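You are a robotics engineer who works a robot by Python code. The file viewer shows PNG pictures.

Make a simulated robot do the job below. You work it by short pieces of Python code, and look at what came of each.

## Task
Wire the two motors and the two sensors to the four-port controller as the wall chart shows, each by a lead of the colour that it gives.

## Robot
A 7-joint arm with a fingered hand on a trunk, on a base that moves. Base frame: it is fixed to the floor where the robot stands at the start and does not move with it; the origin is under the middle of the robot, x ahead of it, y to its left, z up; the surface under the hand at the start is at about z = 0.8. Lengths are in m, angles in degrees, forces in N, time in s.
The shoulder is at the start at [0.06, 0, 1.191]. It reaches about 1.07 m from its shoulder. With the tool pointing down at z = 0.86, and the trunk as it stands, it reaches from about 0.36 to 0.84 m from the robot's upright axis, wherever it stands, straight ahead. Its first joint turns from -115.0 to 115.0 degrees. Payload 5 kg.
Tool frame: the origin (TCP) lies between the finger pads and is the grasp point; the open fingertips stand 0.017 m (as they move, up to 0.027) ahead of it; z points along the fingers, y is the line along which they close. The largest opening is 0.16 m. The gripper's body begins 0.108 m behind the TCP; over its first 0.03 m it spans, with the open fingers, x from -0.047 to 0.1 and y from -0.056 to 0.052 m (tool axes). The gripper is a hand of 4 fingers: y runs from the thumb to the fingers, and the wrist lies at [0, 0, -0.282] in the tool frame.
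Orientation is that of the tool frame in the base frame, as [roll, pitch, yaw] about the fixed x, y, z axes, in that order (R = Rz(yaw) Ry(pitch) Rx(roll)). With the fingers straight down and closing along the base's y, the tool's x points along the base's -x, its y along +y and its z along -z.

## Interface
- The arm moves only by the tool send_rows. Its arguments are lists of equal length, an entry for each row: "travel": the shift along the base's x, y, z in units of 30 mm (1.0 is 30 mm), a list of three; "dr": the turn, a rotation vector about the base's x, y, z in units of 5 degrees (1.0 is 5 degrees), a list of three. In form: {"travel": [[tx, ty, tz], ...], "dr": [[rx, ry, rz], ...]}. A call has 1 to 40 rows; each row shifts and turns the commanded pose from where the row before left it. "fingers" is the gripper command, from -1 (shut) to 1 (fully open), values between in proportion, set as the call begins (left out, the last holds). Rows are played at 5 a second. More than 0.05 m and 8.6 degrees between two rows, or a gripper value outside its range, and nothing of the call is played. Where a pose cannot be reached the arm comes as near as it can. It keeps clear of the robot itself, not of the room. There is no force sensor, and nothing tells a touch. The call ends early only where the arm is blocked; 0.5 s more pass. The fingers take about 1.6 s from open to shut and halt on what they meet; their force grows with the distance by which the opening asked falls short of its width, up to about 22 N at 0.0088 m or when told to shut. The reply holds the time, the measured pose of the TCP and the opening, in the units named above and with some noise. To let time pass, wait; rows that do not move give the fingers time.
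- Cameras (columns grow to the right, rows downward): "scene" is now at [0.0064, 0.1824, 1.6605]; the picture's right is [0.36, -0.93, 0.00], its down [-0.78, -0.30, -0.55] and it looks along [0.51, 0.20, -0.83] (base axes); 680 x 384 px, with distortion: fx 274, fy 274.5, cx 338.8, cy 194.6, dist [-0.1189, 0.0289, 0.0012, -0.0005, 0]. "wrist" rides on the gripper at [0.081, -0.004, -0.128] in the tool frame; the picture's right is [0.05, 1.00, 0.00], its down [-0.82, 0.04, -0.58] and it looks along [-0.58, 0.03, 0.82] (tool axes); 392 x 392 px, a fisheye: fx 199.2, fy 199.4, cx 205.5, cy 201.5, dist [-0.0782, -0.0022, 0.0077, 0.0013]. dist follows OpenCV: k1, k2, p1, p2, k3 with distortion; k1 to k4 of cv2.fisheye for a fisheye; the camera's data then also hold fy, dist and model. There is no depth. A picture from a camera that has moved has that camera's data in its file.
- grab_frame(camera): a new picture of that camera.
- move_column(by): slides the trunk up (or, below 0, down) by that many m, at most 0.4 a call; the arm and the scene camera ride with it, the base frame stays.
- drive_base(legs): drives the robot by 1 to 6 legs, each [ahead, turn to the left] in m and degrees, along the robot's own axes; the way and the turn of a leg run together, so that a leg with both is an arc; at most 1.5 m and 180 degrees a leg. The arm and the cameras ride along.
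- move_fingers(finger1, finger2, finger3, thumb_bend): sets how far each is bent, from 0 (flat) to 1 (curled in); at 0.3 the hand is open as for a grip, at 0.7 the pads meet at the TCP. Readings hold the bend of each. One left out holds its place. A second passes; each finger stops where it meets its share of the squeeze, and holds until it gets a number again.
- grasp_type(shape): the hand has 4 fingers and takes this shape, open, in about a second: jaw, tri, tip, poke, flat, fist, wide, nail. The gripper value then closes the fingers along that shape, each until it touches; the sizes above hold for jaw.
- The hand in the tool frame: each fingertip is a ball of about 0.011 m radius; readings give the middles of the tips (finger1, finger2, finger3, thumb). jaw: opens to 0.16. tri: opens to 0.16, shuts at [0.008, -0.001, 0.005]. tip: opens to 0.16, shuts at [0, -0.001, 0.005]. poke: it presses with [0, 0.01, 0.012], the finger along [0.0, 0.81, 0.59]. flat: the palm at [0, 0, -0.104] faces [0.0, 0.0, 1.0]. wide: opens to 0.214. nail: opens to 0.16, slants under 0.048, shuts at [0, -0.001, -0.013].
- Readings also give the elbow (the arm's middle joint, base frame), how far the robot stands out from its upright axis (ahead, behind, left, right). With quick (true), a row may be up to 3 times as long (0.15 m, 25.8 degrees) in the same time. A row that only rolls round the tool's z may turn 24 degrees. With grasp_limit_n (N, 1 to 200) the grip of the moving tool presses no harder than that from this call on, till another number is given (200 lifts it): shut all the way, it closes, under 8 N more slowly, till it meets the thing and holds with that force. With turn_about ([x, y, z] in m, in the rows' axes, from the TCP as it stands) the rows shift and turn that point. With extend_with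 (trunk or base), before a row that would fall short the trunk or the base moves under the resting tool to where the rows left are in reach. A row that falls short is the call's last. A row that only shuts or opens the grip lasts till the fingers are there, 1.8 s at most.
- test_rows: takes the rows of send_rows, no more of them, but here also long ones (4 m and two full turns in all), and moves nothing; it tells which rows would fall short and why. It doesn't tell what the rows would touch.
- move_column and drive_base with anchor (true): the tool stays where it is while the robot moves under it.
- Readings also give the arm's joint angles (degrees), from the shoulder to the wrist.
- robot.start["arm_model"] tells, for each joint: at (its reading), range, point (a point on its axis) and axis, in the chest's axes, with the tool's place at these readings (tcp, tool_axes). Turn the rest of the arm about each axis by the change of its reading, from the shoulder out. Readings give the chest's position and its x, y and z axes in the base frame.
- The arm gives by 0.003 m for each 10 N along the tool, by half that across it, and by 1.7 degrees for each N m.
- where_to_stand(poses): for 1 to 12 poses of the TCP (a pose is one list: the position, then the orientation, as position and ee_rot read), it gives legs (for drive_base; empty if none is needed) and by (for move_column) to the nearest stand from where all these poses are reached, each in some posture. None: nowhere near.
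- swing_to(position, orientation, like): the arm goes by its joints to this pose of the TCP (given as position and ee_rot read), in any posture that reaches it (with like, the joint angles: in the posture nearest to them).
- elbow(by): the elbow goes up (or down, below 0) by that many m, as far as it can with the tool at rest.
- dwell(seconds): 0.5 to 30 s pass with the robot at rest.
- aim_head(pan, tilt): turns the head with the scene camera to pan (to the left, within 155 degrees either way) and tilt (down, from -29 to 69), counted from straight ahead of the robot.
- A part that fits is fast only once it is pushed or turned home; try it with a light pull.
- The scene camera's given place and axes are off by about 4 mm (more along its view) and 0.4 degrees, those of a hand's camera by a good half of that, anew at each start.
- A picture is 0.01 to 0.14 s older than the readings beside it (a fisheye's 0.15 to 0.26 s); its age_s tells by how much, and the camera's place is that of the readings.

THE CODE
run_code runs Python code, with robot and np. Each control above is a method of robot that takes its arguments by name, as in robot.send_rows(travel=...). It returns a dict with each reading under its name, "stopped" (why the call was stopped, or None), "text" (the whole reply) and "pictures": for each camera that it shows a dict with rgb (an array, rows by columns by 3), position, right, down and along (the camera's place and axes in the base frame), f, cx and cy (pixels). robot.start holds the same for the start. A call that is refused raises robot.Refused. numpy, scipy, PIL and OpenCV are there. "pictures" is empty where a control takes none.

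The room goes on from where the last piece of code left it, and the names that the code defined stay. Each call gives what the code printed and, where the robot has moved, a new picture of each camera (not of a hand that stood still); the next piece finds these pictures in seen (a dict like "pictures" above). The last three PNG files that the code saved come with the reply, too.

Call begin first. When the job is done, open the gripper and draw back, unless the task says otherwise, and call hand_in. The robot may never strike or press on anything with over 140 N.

Request:
begin()

```text
The code runs in /workdir/runs/start0.
clock: 0.0
position: [0.5166, -0.0794, 1.1017]
ee_rot: [180.0, 0.1, 180.0]
grip_width: 0.1597
shape: jaw
bend: [0.3, 0.3, 0.3, 0.3]
fingertips: [[0.0299, 0.0902, 0.0065], [0.0001, 0.0904, 0.0069], [-0.0299, 0.0897, 0.0064], [0.0, -0.0924, 0.0041]]
joint angles: [3.4, 10.9, -7.2, 112.0, -16.8, 67.2, -119.7]
elbow: [0.1687, -0.0127, 1.5648]
trunk travel left (down, up): [-0.8, 0.19]
robot x, y, heading: [-0.0014, 0.0001, 0.1]
stands out: [0.58, 0.302, 0.345, 0.345]
chest position: [-0.0007, -0.0001, 1.1914]
chest axes: [[1.0, 0.0, 0.0], [0.0, 1.0, 0.0], [0.0, 0.0, 1.0]]
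head pan, tilt: [21.2, 56.5]
at 0 s; pictures: scene, wrist
```

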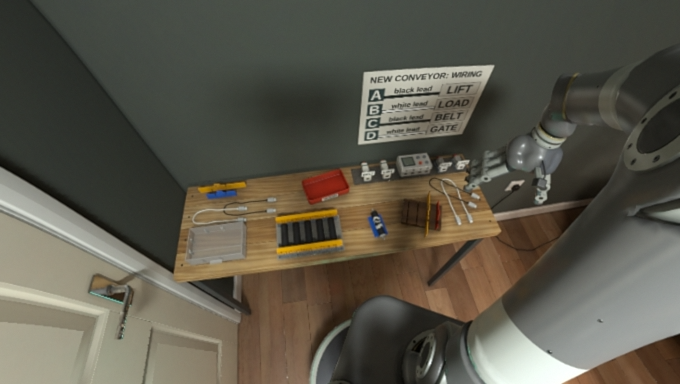

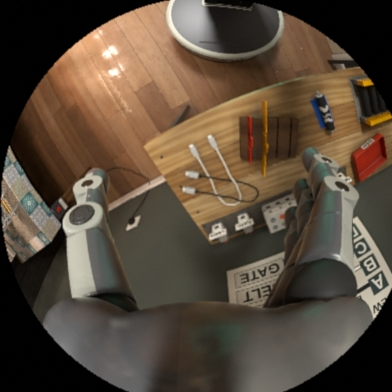

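```python
import cv2, json
from PIL import Image
print(robot.start.keys())
print(robot.start['arm_model'])
for k,p in robot.start['pictures'].items():
    print(k,{a:b for a,b in p.items() if a!='rgb'})
def save(img,name,box=None,s=3):
    if box is not None:
        img=img[box[1]:box[3],box[0]:box[2]]
    im=cv2.resize(img,None,fx=s,fy=s,interpolation=cv2.INTER_CUBIC)
    Image.fromarray(im).save(name)
P=robot.start['pictures']
save(P['scene']['rgb'],'a.png',(340,50,520,250),5)
save(P['wrist']['rgb'],'b.png',(140,80,392,310),4)
save(P['scene']['rgb'],'c.png',(160,150,360,300),5)
```

```text
dict_keys(['stopped', 'text', 'clock', 'position', 'ee_rot', 'grip_width', 'shape', 'bend', 'fingertips', 'joint angles', 'elbow', 'trunk travel left (down, up)', 'robot x, y, heading', 'stands out', 'chest position', 'chest axes', 'head pan, tilt', 'pictures', 'arm_model'])
{'at': [3.41, 10.89, -7.19, 111.98, -16.76, 67.16, -119.7], 'range': [[-112.0, 112.0], [-18.0, 155.0], [-147.0, 147.0], [2.0, 147.0], [-164.0, 164.0], [-164.0, 164.0], [-172.0, 172.0]], 'point': [[0.06, 0.0, -0.0999], [0.0599, 0.0, 0.0001], [0.0818, -0.0014, 0.114], [0.171, -0.0116, 0.3726], [0.296, -0.0355, 0.3377], [0.5163, -0.0797, 0.193], [0.5163, -0.0797, 0.123]], 'axis': [[0.0, 0.0, -1.0], [0.0594, 0.9982, 0.0], [0.1885, -0.0113, 0.982], [0.1816, 0.9831, -0.0236], [0.8244, -0.1653, -0.5413], [0.4291, 0.7522, -0.5002], [0.0, 0.0, -1.0]], 'slides': [False, False, False, False, False, False, False], 'tcp': [0.5163, -0.0797, -0.0887], 'tool_axes': [[-1.0, 0.0, 0.0], [0.0, 1.0, 0.0], [0.0, 0.0, -1.0]]}
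scene {'position': array([0.0064, 0.1824, 1.6605]), 'right': array([ 0.3621, -0.9321,  0.    ]), 'down': array([-0.7777, -0.3022, -0.5512]), 'along': array([ 0.5138,  0.1996, -0.8344]), 'f': 274.0, 'cx': 338.8, 'cy': 194.6, 'fy': 274.5, 'dist': array([-0.1189,  0.0289,  0.0012, -0.0005,  0.    ]), 'model': 'radial', 'age_s': 0.088}
wrist {'position': array([ 0.4343, -0.0829,  1.2314]), 'right': array([-0.0509,  0.9987,  0.0012]), 'down': array([0.8158, 0.0409, 0.5769]), 'along': array([ 0.5761,  0.0304, -0.8168]), 'f': 199.2, 'cx': 205.5, 'cy': 201.5, 'fy': 199.4, 'dist': array([-0.0782, -0.0022,  0.0077,  0.0013]), 'model': 'fisheye', 'age_s': 0.22}
at 0 s; pictures: a.png, b.png, c.png
```

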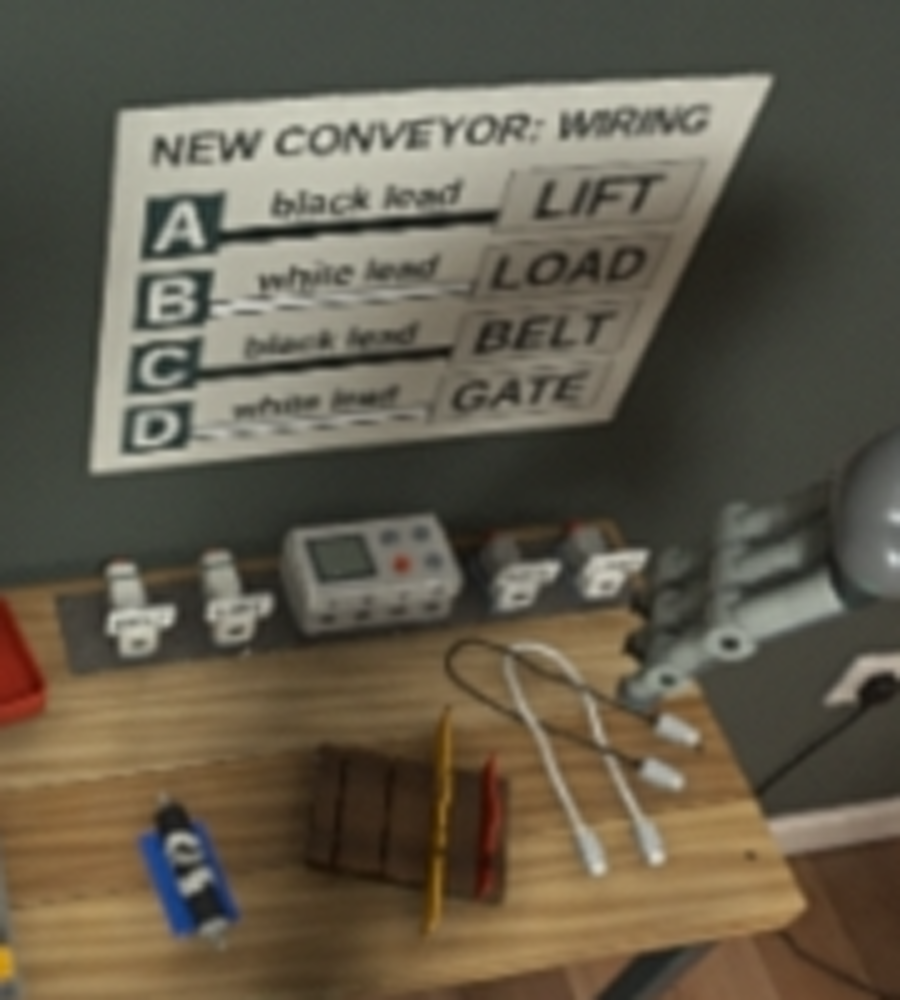

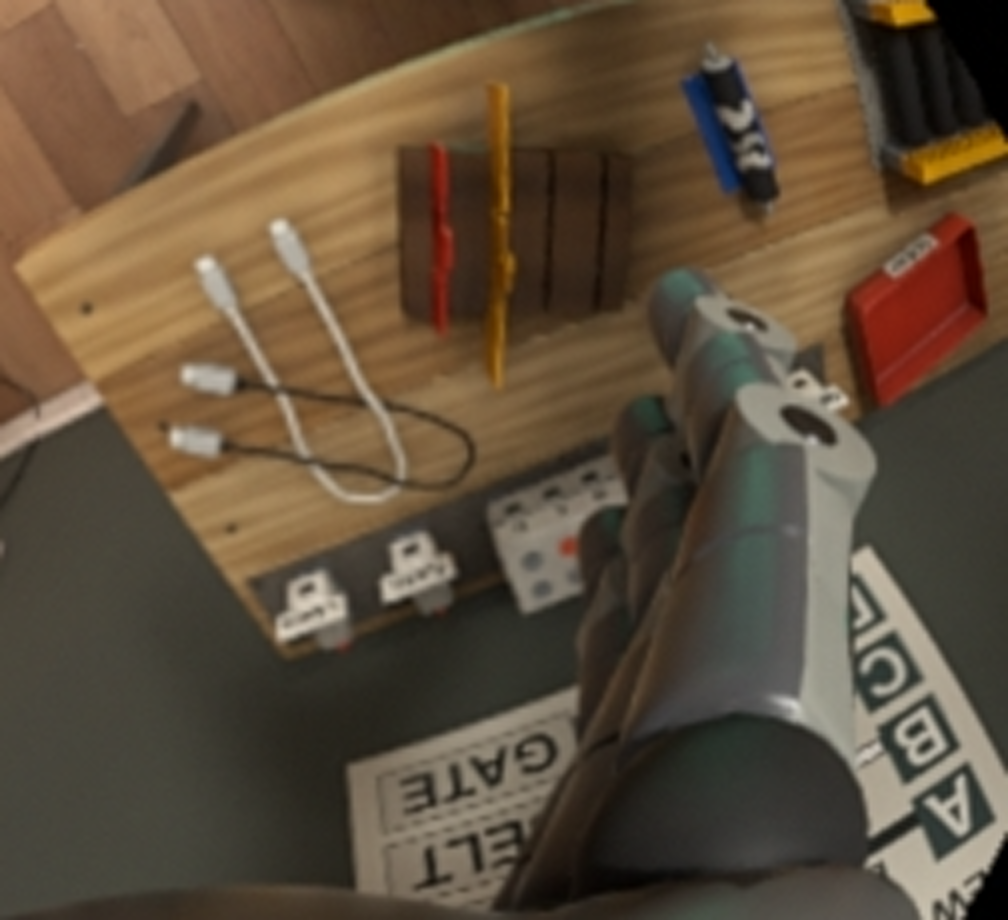

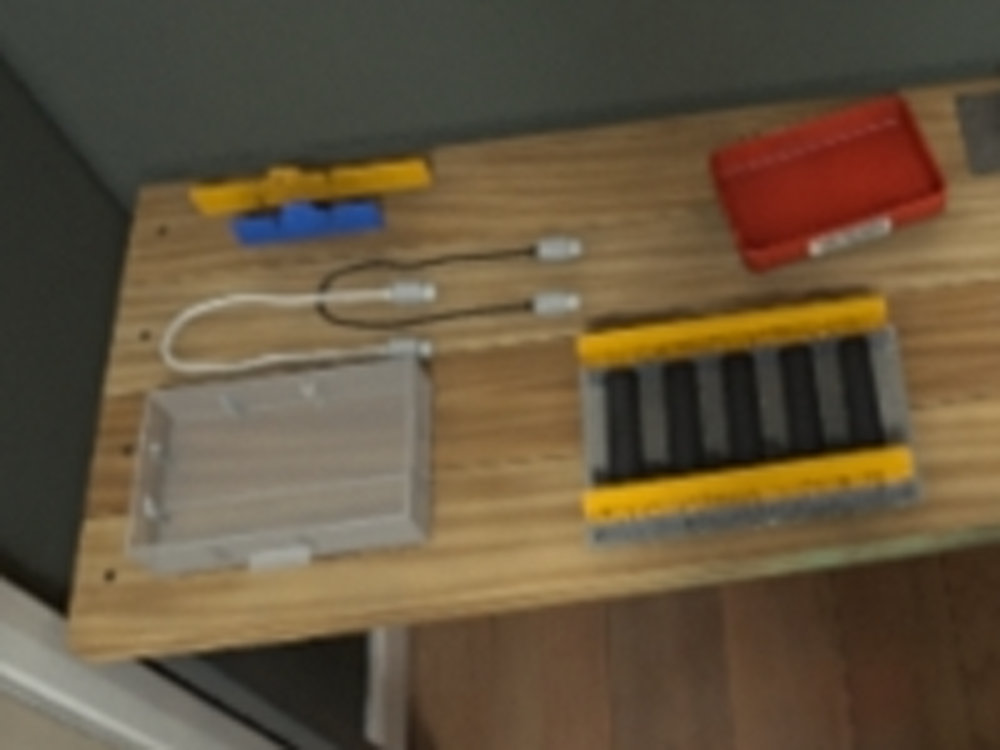

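```python
import time
from scipy.spatial.transform import Rotation as Rot
def camR(p): return np.array([p['right'],p['down'],p['along']]).T
def Kmat(p): return np.array([[p['f'],0,p['cx']],[0,p['fy'],p['cy']],[0,0,1.]])
def proj(p,X):
    X=np.atleast_2d(np.array(X,float)); c=(X-p['position'])@camR(p)
    d=p['dist']
    if p['model']=='fisheye':
        r=np.hypot(c[:,0],c[:,1]); th=np.arctan2(r,c[:,2])
        td=th*(1+d[0]*th**2+d[1]*th**4+d[2]*th**6+d[3]*th**8)
        s=td/np.maximum(r,1e-9)
        x=c[:,0]*s;y=c[:,1]*s
    else:
        z=np.maximum(c[:,2],1e-3)
        x0=c[:,0]/z;y0=c[:,1]/z;r2=x0*x0+y0*y0
        k=1+d[0]*r2+d[1]*r2**2+d[4]*r2**3
        x=x0*k+2*d[2]*x0*y0+d[3]*(r2+2*x0*x0); y=y0*k+d[2]*(r2+2*y0*y0)+2*d[3]*x0*y0
    return np.stack([p['f']*x+p['cx'],p['fy']*y+p['cy']],1)
def ray(p,uv):
    uv=np.array(uv,float).reshape(-1,1,2)
    if p['model']=='fisheye':
        q=(uv[:,0]-[p['cx'],p['cy']])/[p['f'],p['fy']]
        td=np.hypot(q[:,0],q[:,1]); th=td.copy(); d=p['dist']
        for _ in range(20):
            f=th*(1+d[0]*th**2+d[1]*th**4+d[2]*th**6+d[3]*th**8)-td
            g=1+3*d[0]*th**2+5*d[1]*th**4+7*d[2]*th**6+9*d[3]*th**8
            th-=f/g
        c=np.stack([q[:,0]/np.maximum(td,1e-9)*np.sin(th),q[:,1]/np.maximum(td,1e-9)*np.sin(th),np.cos(th)],1)
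    else:
        n=cv2.undistortPointsIter(uv,Kmat(p),np.array(p['dist']),None,None,(3,50,1e-9))[:,0] if hasattr(cv2,'undistortPointsIter') else cv2.undistortPoints(uv,Kmat(p),np.array(p['dist']))[:,0]
        c=np.c_[n,np.ones(len(n))]; c/=np.linalg.norm(c,axis=1,keepdims=True)
    return c@camR(p).T
def onz(p,uv,z):
    r=ray(p,uv); t=(z-p['position'][2])/r[:,2]
    return p['position']+r*t[:,None]
def tri(obs):
    A=np.zeros((3,3));b=np.zeros(3)
    for p,uv in obs:
        r=ray(p,uv)[0]; M=np.eye(3)-np.outer(r,r); A+=M; b+=M@p['position']
    X=np.linalg.solve(A,b)
    return X,[np.round(proj(p,X)[0]-uv,1) for p,uv in obs]
np.set_printoptions(precision=4,suppress=True,linewidth=160)
S=P['scene'];W=P['wrist']
def s5(x,y): return (340+(x+.5)/5-.5,50+(y+.5)/5-.5)
def w4(x,y): return (140+(x+.5)/4-.5,80+(y+.5)/4-.5)
print(tri([(S,s5(750,855)),(W,w4(86,307))]))
print(tri([(S,s5(805,910)),(W,w4(16,265))]))
print(tri([(S,s5(612,522)),(W,w4(288,658))]))
print(tri([(S,s5(598,872)),(W,w4(279,221))]))
print(tri([(S,s5(403,564)),(W,w4(570,547))]))
print(onz(S,[(174,280),(187,187),(501,232),(462,154)],0.8))
```

```text
(array([ 0.6064, -0.1652,  0.8273]), [array([1.9, 1.7]), array([3.3, 1.9])])
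(array([ 0.5774, -0.2053,  0.8292]), [array([1.7, 1. ]), array([2.7, 0.8])])
(array([ 0.9446, -0.0357,  0.7713]), [array([-0.6,  1.4]), array([-0.1,  1.8])])
(array([ 0.5574, -0.0619,  0.8177]), [array([1.3, 2. ]), array([2.7, 2.6])])
(array([0.7421, 0.1349, 0.8598]), [array([-0.3,  1.8]), array([0.3, 2.6])])
[[ 0.0315  0.7688  0.8   ]
 [ 0.3518  0.9644  0.8   ]
 [ 0.5981 -0.214   0.8   ]
 [ 0.9235 -0.0302  0.8   ]]
at 0 s; pictures: none, as the robot has not moved
```

```python
TH=np.radians(30.0)
def Rz(a): 
    a=np.radians(a); return np.array([[np.cos(a),-np.sin(a),0],[np.sin(a),np.cos(a),0],[0,0,1]])
RT=Rz(30.0)
def T2B(x): return np.array(x,float)@RT.T
def B2T(x): return np.array(x,float)@RT
def topmap(p,u0,u1,v0,v1,z,res=0.001,name='a.png',grid=0.05,marks=None):
    us=np.arange(u1,u0,-res); vs=np.arange(v1,v0,-res)
    U,V=np.meshgrid(us,vs,indexing='ij')
    X=T2B(np.stack([U.ravel(),V.ravel(),np.full(U.size,z)],1))
    uv=proj(p,X).astype(np.float32).reshape(*U.shape,2)
    im=cv2.remap(p['rgb'],uv[...,0],uv[...,1],cv2.INTER_CUBIC)
    if grid:
        for u in np.arange(np.ceil(u0/grid)*grid,u1,grid):
            r=int(round((u1-u)/res)); cv2.line(im,(0,r),(12,r),(0,255,255),1); cv2.putText(im,'%.3f'%u,(14,r+4),0,0.4,(0,255,255),1)
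            for v in np.arange(np.ceil(v0/grid)*grid,v1,grid):
                c=int(round((v1-v)/res)); cv2.drawMarker(im,(c,r),(0,255,255),cv2.MARKER_CROSS,5,1)
        for v in np.arange(np.ceil(v0/grid)*grid,v1,grid):
            c=int(round((v1-v)/res)); cv2.line(im,(c,0),(c,12),(0,255,255),1); cv2.putText(im,'%.3f'%v,(c-20,24),0,0.35,(0,255,255),1)
    if marks is not None:
        for m in marks:
            cv2.drawMarker(im,(int(round((v1-m[1])/res)),int(round((u1-m[0])/res))),(255,0,255),cv2.MARKER_TILTED_CROSS,9,1)
    if name: Image.fromarray(im).save(name)
    return im
topmap(S,0.35,0.9,-0.55,0.7,0.8,0.0008,'a.png')
topmap(W,0.35,0.9,-0.55,0.1,0.8,0.0007,'b.png')
```

```text
at 0 s; pictures: a.png, b.png
```

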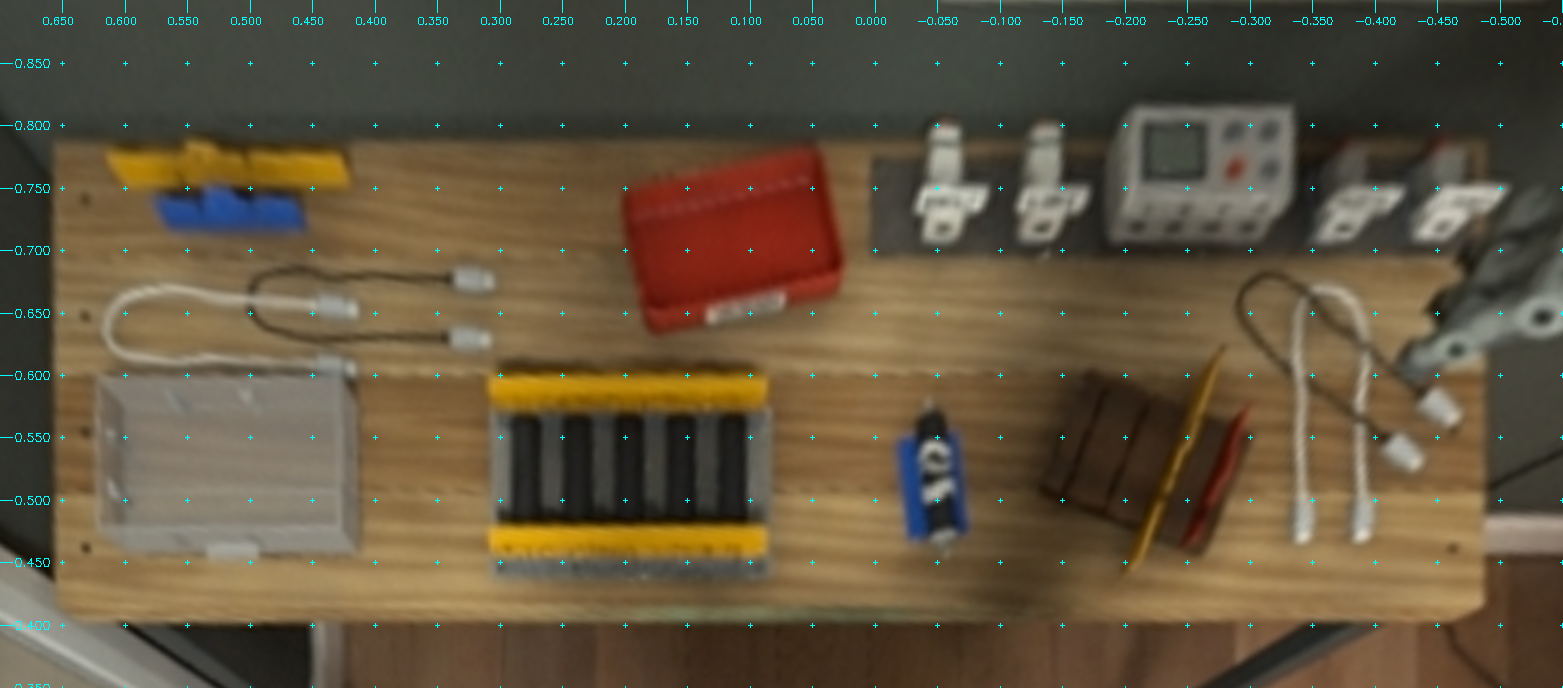

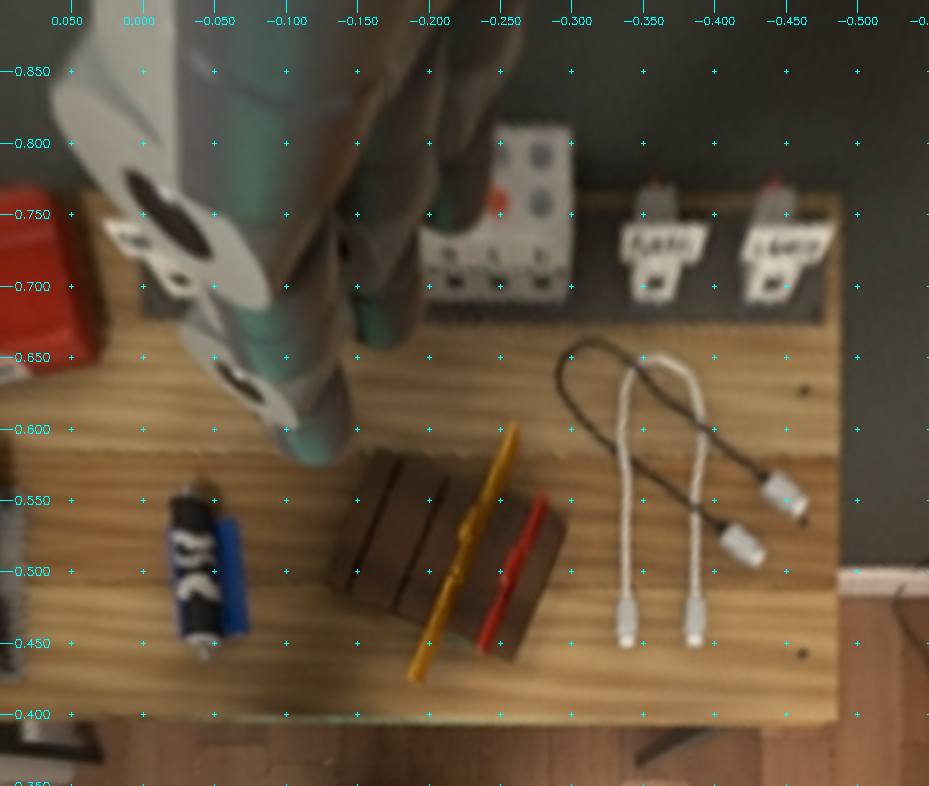

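```python
r=robot.grab_frame(camera='wrist'); print(r['text']); print(r.keys())
L=[]
for i in range(8):
    r=robot.grab_frame(camera='wrist'); p=r['pictures']['wrist']
    print(r.get('position'),r.get('ee_rot'),p['position'],p['along'],p['right'])
```

```text
taken
dict_keys(['stopped', 'text', 'taken', 'pictures'])
None None [ 0.4343 -0.0829  1.2314] [ 0.5761  0.0304 -0.8168] [-0.0509  0.9987  0.0012]
None None [ 0.4343 -0.0829  1.2314] [ 0.5761  0.0304 -0.8168] [-0.0509  0.9987  0.0012]
None None [ 0.4343 -0.0829  1.2314] [ 0.5761  0.0304 -0.8168] [-0.0509  0.9987  0.0012]
None None [ 0.4343 -0.0829  1.2314] [ 0.5761  0.0304 -0.8168] [-0.0509  0.9987  0.0012]
None None [ 0.4343 -0.0829  1.2314] [ 0.5761  0.0304 -0.8168] [-0.0509  0.9987  0.0012]
None None [ 0.4343 -0.0829  1.2314] [ 0.5761  0.0304 -0.8168] [-0.0509  0.9987  0.0012]
None None [ 0.4343 -0.0829  1.2314] [ 0.5761  0.0304 -0.8168] [-0.0509  0.9987  0.0012]
None None [ 0.4343 -0.0829  1.2314] [ 0.5761  0.0304 -0.8168] [-0.0509  0.9987  0.0012]
at 0 s; pictures: none, as the robot has not moved
```

```python
for i in range(4):
    r=robot.dwell(seconds=0.5); p=robot.grab_frame(camera='wrist')['pictures']['wrist']
    print(r['position'],r['ee_rot'],r['robot x, y, heading'],p['position'],p['along'],p['right'])
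def eR(e): return Rot.from_euler('xyz',e,degrees=True).as_matrix()
def Ry(a): return Rot.from_euler('y',a,degrees=True).as_matrix()
def Rx(a): return Rot.from_euler('x',a,degrees=True).as_matrix()
R0=np.diag([-1.,1,-1])
def RD(yaw=0,pitch=0,roll=0):
    # tool orientation in TABLE frame: down, camera toward the robot; pitch>0: fingers point toward tool -x side (away from the robot)
    return Rz(yaw)@Rx(roll)@Ry(-pitch)@R0
class St: pass
C=St(); C.p=np.array([0.5163,-0.0797,1.1027]); C.R=R0.copy(); C.last=r
def meas(r=None):
    r=r or C.last
    return B2T(r['position']), RT.T@eR(r['ee_rot'])
def ypr(R):
    # inverse of RD
    M=R@R0.T
    y,r_,p_=Rot.from_matrix(M).as_euler('ZXY',degrees=True)
    return np.array([y,-p_,r_])
def show(r=None):
    r=r or C.last
    p,R=meas(r)
    print('t',r['clock'],'uvz',p,'ypr',np.round(ypr(R),1),'cmd',B2T(C.p),'w',r['grip_width'],'J',r['joint angles'],'stop',r['stopped'])
def rows_to(p0,R0_,p1,R1,step,dstep):
    d=p1-p0; rv=Rot.from_matrix(R1@R0_.T).as_rotvec(degrees=True)
    n=int(max(1,np.ceil(np.linalg.norm(d)/step-1e-6),np.ceil(np.linalg.norm(rv)/dstep-1e-6)))
    return [list(d/n/0.03)]*n,[list(rv/n/5)]*n
def path(wps,step=0.02,dstep=5,test=False,verbose=True,**kw):
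    tr=[];dr=[];p=C.p.copy();R=C.R.copy()
    for w in wps:
        p1=T2B(w[0]) if w[0] is not None else p
        R1=RT@w[1] if len(w)>1 and w[1] is not None else R
        a,b=rows_to(p,R,p1,R1,w[2] if len(w)>2 else step,dstep); tr+=a;dr+=b;p=p1;R=R1
    tr=[[float(x) for x in t] for t in tr]; dr=[[float(x) for x in t] for t in dr]
    if test:
        return robot.test_rows(travel=tr[:40],dr=dr[:40])['text']
    for i in range(0,len(tr),40):
        r=robot.send_rows(travel=tr[i:i+40],dr=dr[i:i+40],**kw); C.last=r
        if r['stopped']:
            print('STOPPED',r['text']); C.p=np.array(r['position']); C.R=eR(r['ee_rot']); return r
    C.p=p;C.R=R
    if verbose: show(r)
    return r
def go(p=None,R=None,**kw): return path([(p,R)],**kw)
def rel(d,R=None,**kw): return go(B2T(C.p)+np.array(d),R,**kw)
print(B2T(C.p), ypr(RT.T@C.R))
print(go([0.56,-0.37,1.0],RD(0,0),test=True))
```

```text
[0.5167, -0.0794, 1.1017] [180.0, 0.1, 180.0] [-0.0014, 0.0001, 0.1] [ 0.4343 -0.0829  1.2314] [ 0.576   0.0304 -0.8169] [-0.0509  0.9987  0.0013]
[0.5167, -0.0794, 1.1017] [180.0, 0.1, 180.0] [-0.0014, 0.0001, 0.1] [ 0.4343 -0.0829  1.2314] [ 0.5761  0.0304 -0.8168] [-0.0509  0.9987  0.0012]
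[0.5166, -0.0794, 1.1017] [180.0, 0.1, 180.0] [-0.0014, 0.0001, 0.1] [ 0.4343 -0.0829  1.2314] [ 0.5761  0.0304 -0.8169] [-0.0509  0.9987  0.0012]
[0.5166, -0.0794, 1.1017] [180.0, 0.1, 180.0] [-0.0014, 0.0001, 0.1] [ 0.4343 -0.0829  1.2314] [ 0.5761  0.0304 -0.8169] [-0.0509  0.9987  0.0012]
[ 0.4073 -0.3272  1.1027] [-30.  -0.   0.]
every row is in reach
fingertips at the last pose, as now bent (base frame): [[0.599, 0.022, 0.992], [0.625, 0.037, 0.992], [0.651, 0.052, 0.992], [0.716, -0.12, 0.995]]
at 2 s; pictures: scene, wrist
```

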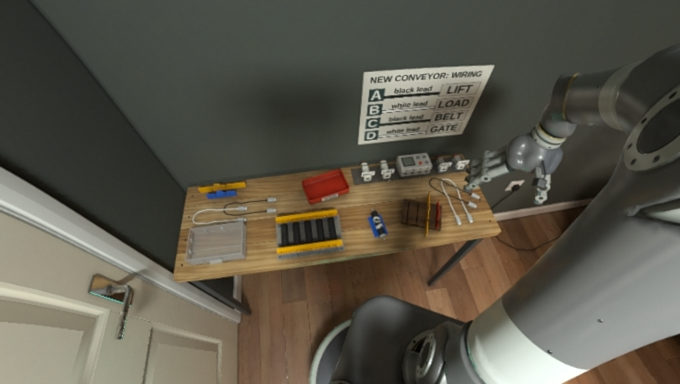

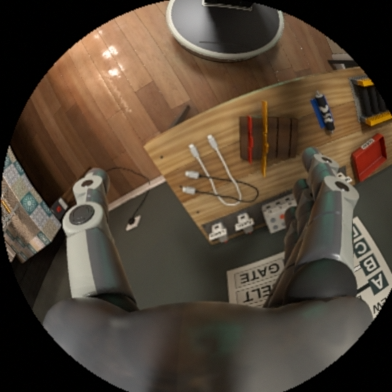

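```python
VIEWS={}
def snap(name=None,cam='wrist',n=3,wait=True):
    if wait: C.last=robot.dwell(seconds=0.5)
    ps=[robot.grab_frame(camera=cam)['pictures'][cam] for _ in range(n)]
    p=dict(ps[-1]); p['rgb']=np.clip(np.mean([q['rgb'].astype(float) for q in ps],0)+.5,0,255).astype(np.uint8)
    p['read']={k:v for k,v in C.last.items() if k not in('pictures','text')}
    p['diff']=float(np.abs(ps[0]['rgb'].astype(float)-ps[-1]['rgb']).mean())
    if name: VIEWS[name]=p
    return p
def saveW(p,name,box=None,s=3,rot=True):
    img=p['rgb']
    if box is not None: img=img[box[1]:box[3],box[0]:box[2]]
    im=cv2.resize(img,None,fx=s,fy=s,interpolation=cv2.INTER_CUBIC)
    Image.fromarray(im).save(name)
VIEWS['w0']=dict(W,read={k:v for k,v in robot.start.items() if k not in('pictures','text')})
go([0.56,-0.37,1.0],RD(0,0))
p=snap('w1'); print(p['diff'])
saveW(p,'a.png')
topmap(p,0.38,0.85,-0.52,-0.1,0.8,0.0005,'b.png');
```

```text
t 4.5 uvz [ 0.5605 -0.3704  1.0001] ypr [-0.2 -0.1  0.2] cmd [ 0.56 -0.37  1.  ] w 0.1597 J [4.5, 37.6, 0.9, 87.2, -18.3, 65.1, -141.0] stop None
2.3720715326947106
at 5 s; pictures: scene, wrist, a.png, b.png
```

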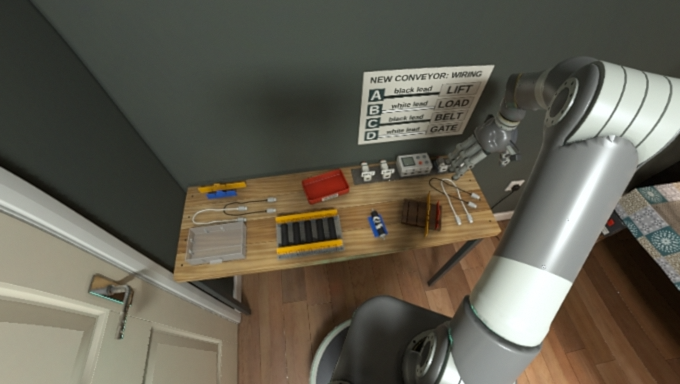

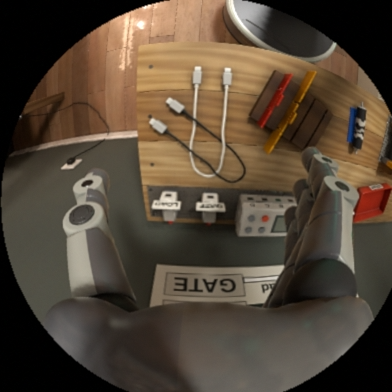

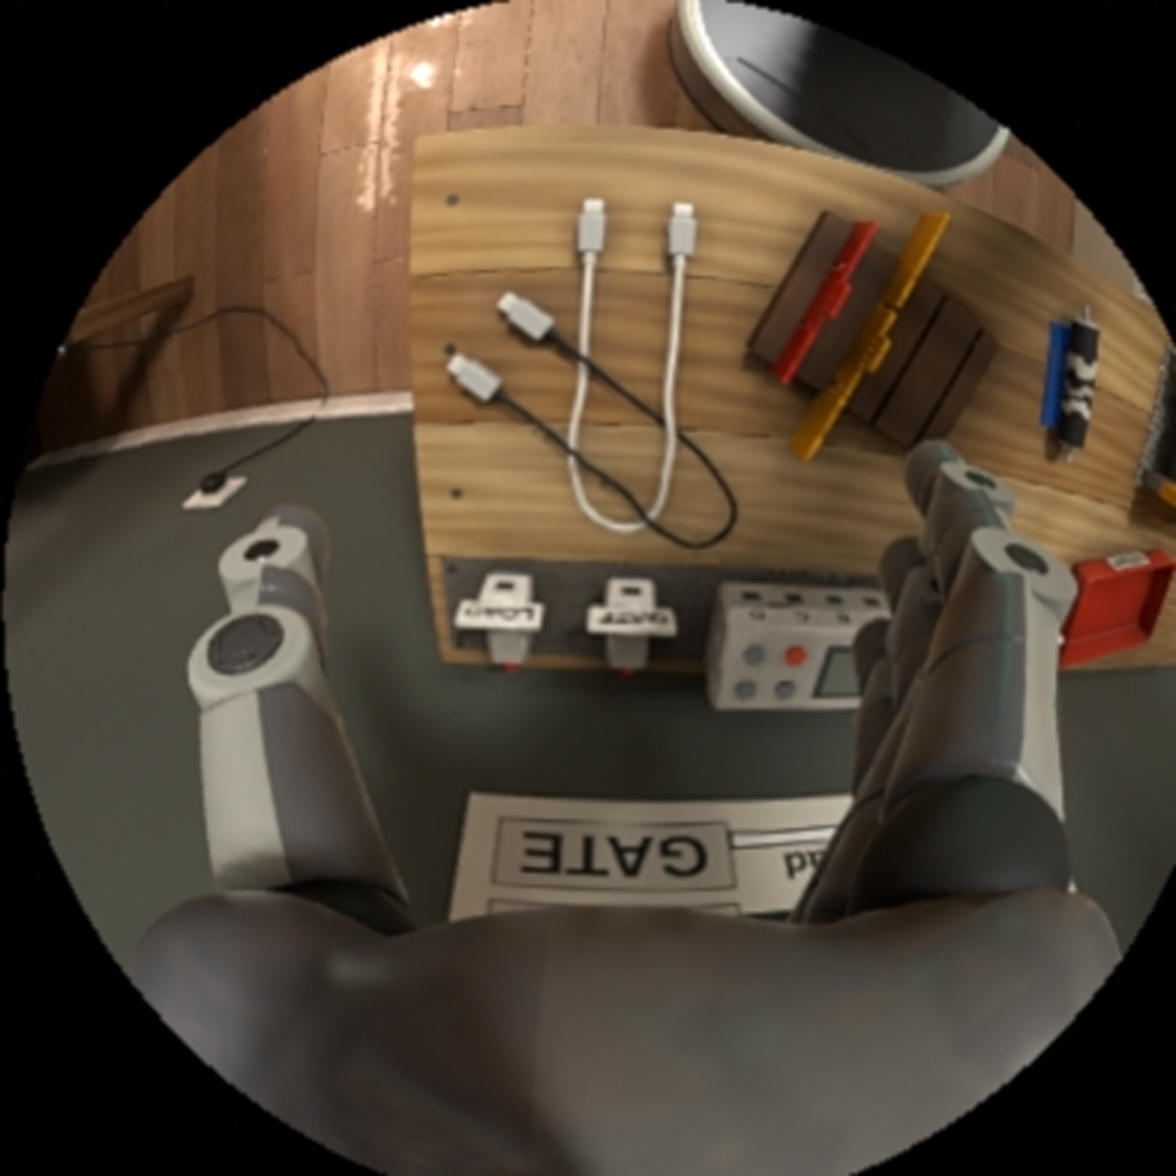

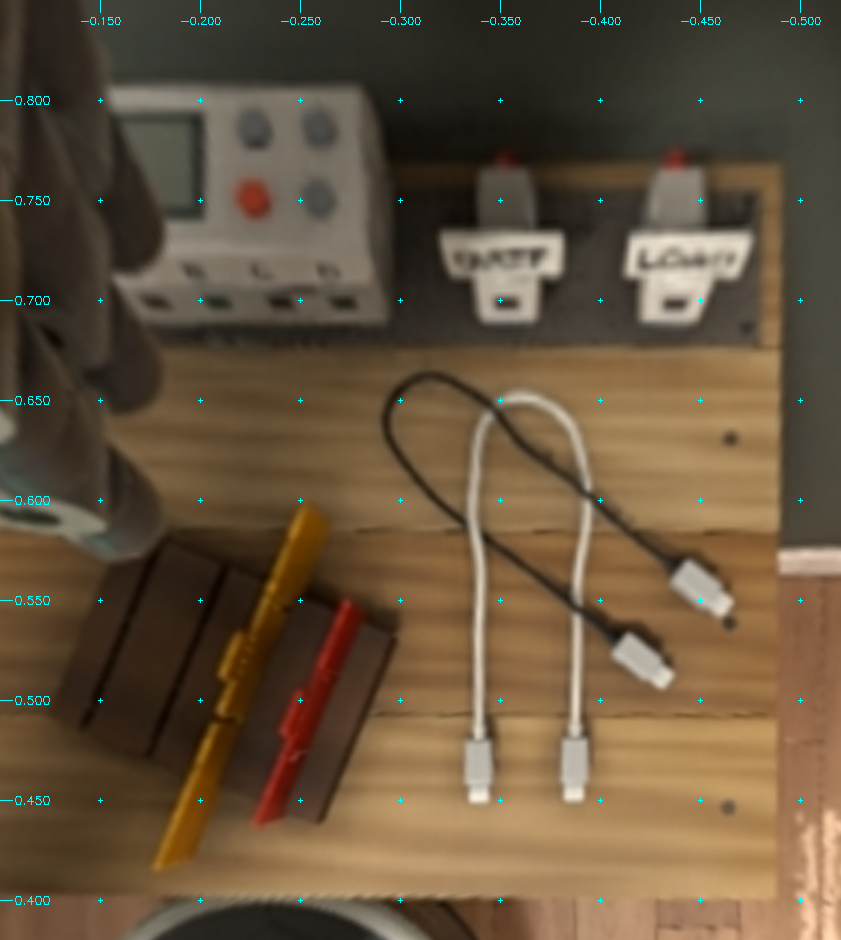

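```python
C.last=robot.grasp_type(shape='nail'); print(C.last['text'])
go([0.55,-0.37,0.93],RD(0,0),fingers=-0.4)
p=snap('w2'); print(C.last['fingertips'],C.last['bend'])
saveW(p,'a.png')
topmap(p,0.42,0.80,-0.52,-0.15,0.8,0.0004,'b.png');
def camrel(p):
    R=eR(p['read']['ee_rot']); t=np.array(p['read']['position'])
    return R.T@(p['position']-t), R.T@camR(p)
for k in VIEWS: 
    a,b=camrel(VIEWS[k]); print(k,a,Rot.from_matrix(b).as_euler('xyz',degrees=True))
```

```text
clock: 5.9
position: [0.6704, -0.0407, 1.0005]
ee_rot: [179.8, 0.1, -150.3]
grip_width: 0.1597
shape: nail
bend: [0.04, 0.3, 0.04, 0.27]
fingertips: [[0.0298, 0.1218, -0.0121], [0.0001, 0.0904, 0.0069], [-0.03, 0.1215, -0.0125], [-0.0002, -0.0924, 0.0038]]
joint angles: [4.5, 37.5, 0.9, 87.4, -18.2, 64.8, -140.9]
elbow: [0.3265, -0.0222, 1.4714]
trunk travel left (down, up): [-0.8, 0.19]
robot x, y, heading: [-0.0014, 0.0001, 0.1]
stands out: [0.735, 0.302, 0.345, 0.345]
chest position: [-0.0007, -0.0001, 1.1914]
chest axes: [[1.0, 0.0, -0.0001], [0.0, 1.0, 0.0], [0.0001, 0.0, 1.0]]
head pan, tilt: [21.2, 56.5]
t 7.2 uvz [ 0.5502 -0.3715  0.9283] ypr [-0.2 -0.1  0.2] cmd [ 0.55 -0.37  0.93] w 0.0921 J [5.6, 42.5, 1.6, 90.6, -15.9, 55.0, -137.9] stop None
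[[0.0298, 0.1256, -0.0148], [0.0002, 0.0351, -0.0115], [-0.0299, 0.1249, -0.0153], [0.0007, -0.0395, -0.0088]] [0.01, 0.62, 0.01, 0.42]
w0 [ 0.0821 -0.0035 -0.1298] [-35.133    0.0749  87.0812]
w1 [ 0.0806 -0.0032 -0.1276] [-35.1548  -0.0176  86.9393]
w2 [ 0.0807 -0.0029 -0.1293] [-35.2125  -0.0533  87.1564]
at 8 s; pictures: scene, wrist, a.png, b.png
```

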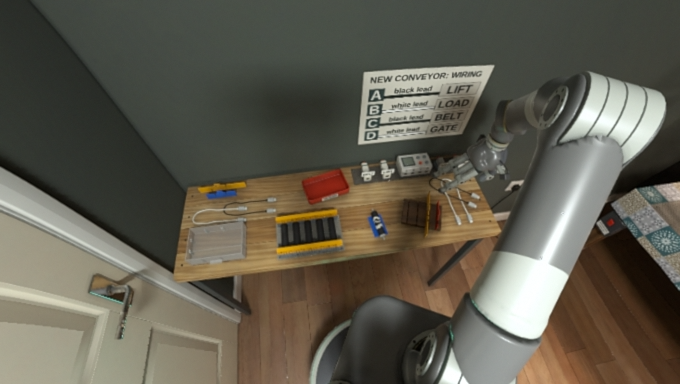

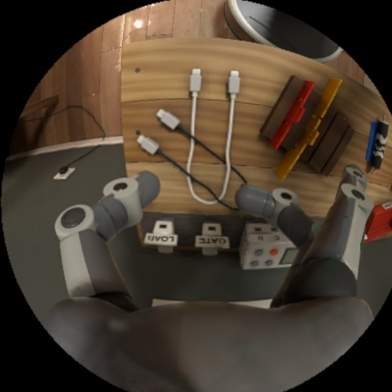

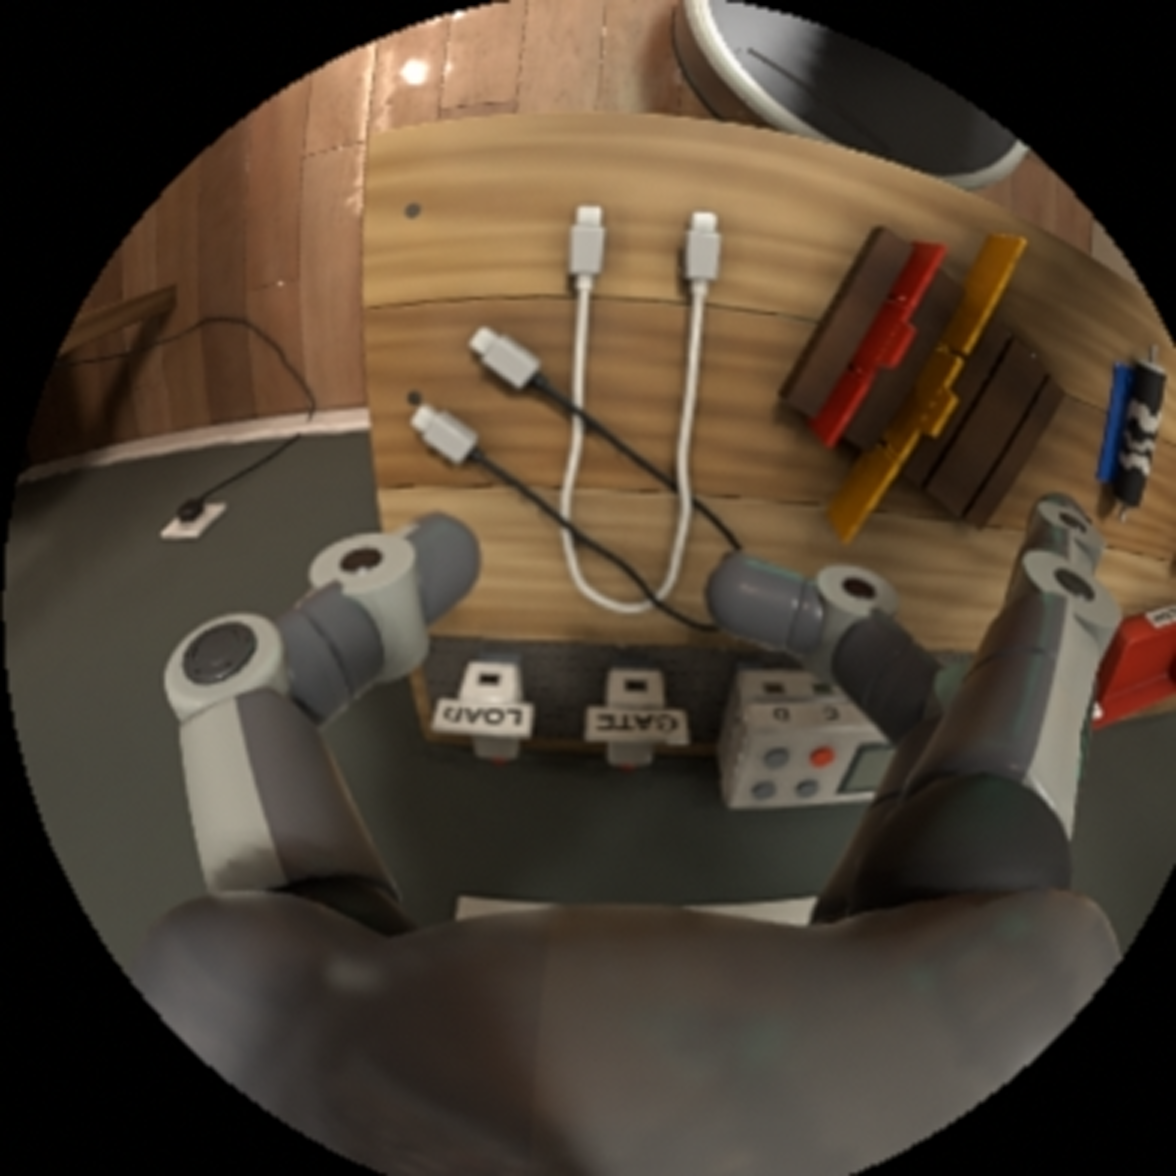

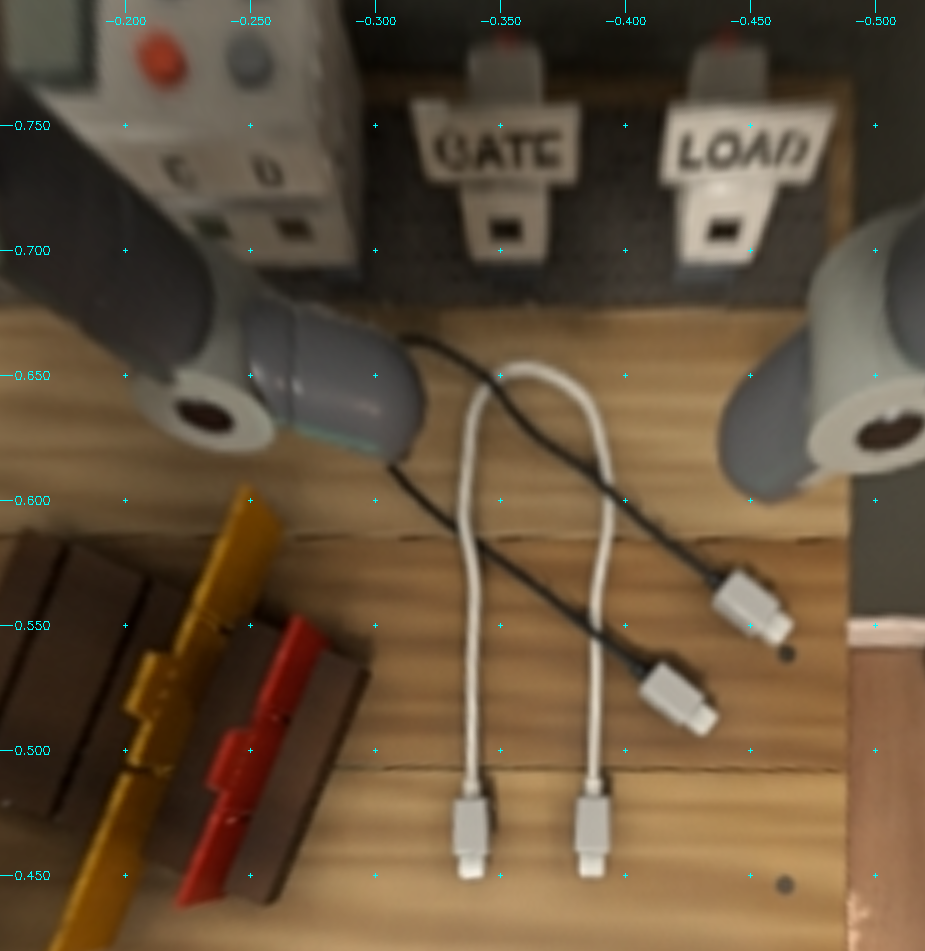

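```python
def snapc(name,**k):
    p=snap(name,**k); p['cmd']=(C.p.copy(),C.R.copy()); return p
plan=[('c1',[0.62,-0.40,0.93],RD(0,0)),
('c2',[0.60,-0.40,0.92],RD(0,25)),
('c3',[0.60,-0.24,0.94],RD(0,25)),
('c4',[0.63,-0.24,0.94],RD(0,0)),
('c5',[0.58,-0.38,0.95],RD(-50,0)),
('c6',[0.56,-0.40,0.95],RD(30,0)),
]
for n,pp,R in plan:
    t=go(pp,R,test=True)
    if not t.startswith('every'): print(n,t); continue
    r=go(pp,R,fingers=1)
    if r['stopped']: break
    snapc(n)
def sheet(names,fn,s=2,cols=3):
    ims=[cv2.resize(VIEWS[n]['rgb'],None,fx=s,fy=s,interpolation=cv2.INTER_CUBIC) for n in names]
    while len(ims)%cols: ims.append(ims[0]*0)
    Image.fromarray(np.vstack([np.hstack(ims[i:i+cols]) for i in range(0,len(ims),cols)])).save(fn)
sheet(['c1','c2'],'a.png',2.5,2);sheet(['c3','c4'],'b.png',2.5,2);sheet(['c5','c6'],'c.png',2.5,2)
```

```text
t 9.3 uvz [ 0.6228 -0.3989  0.9276] ypr [-0.1 -0.2  0.2] cmd [ 0.62 -0.4   0.93] w 0.1587 J [3.0, 52.5, 0.2, 71.2, -18.2, 66.4, -140.8] stop None
t 11.3 uvz [ 0.6001 -0.3991  0.9211] ypr [-0.1 25.   0.1] cmd [ 0.6  -0.4   0.92] w 0.1584 J [25.4, 43.3, 19.4, 99.0, 4.1, 24.4, -148.3] stop None
t 14.1 uvz [ 0.5997 -0.2417  0.9386] ypr [-0.1 25.   0.2] cmd [ 0.6  -0.24  0.94] w 0.1584 J [11.6, 32.1, 18.0, 116.5, 8.3, 12.3, -131.8] stop None
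t 16.0 uvz [ 0.6319 -0.2416  0.9386] ypr [0.1 0.2 0.1] cmd [ 0.63 -0.24  0.94] w 0.1584 J [-12.2, 43.0, -3.2, 87.9, -12.4, 57.3, -127.4] stop None
t 18.9 uvz [ 0.5802 -0.3805  0.9499] ypr [-50.   -0.    0.1] cmd [ 0.58 -0.38  0.95] w 0.1584 J [-6.9, 45.4, -15.9, 83.2, -2.7, 62.4, -99.7] stop None
t 23.0 uvz [ 0.5601 -0.4004  0.9495] ypr [30.1  0.  -0.2] cmd [ 0.56 -0.4   0.95] w 0.1584 J [11.1, 43.8, 7.4, 84.9, -22.7, 60.4, -168.1] stop None
at 23 s; pictures: scene, wrist, a.png, b.png, c.png
```

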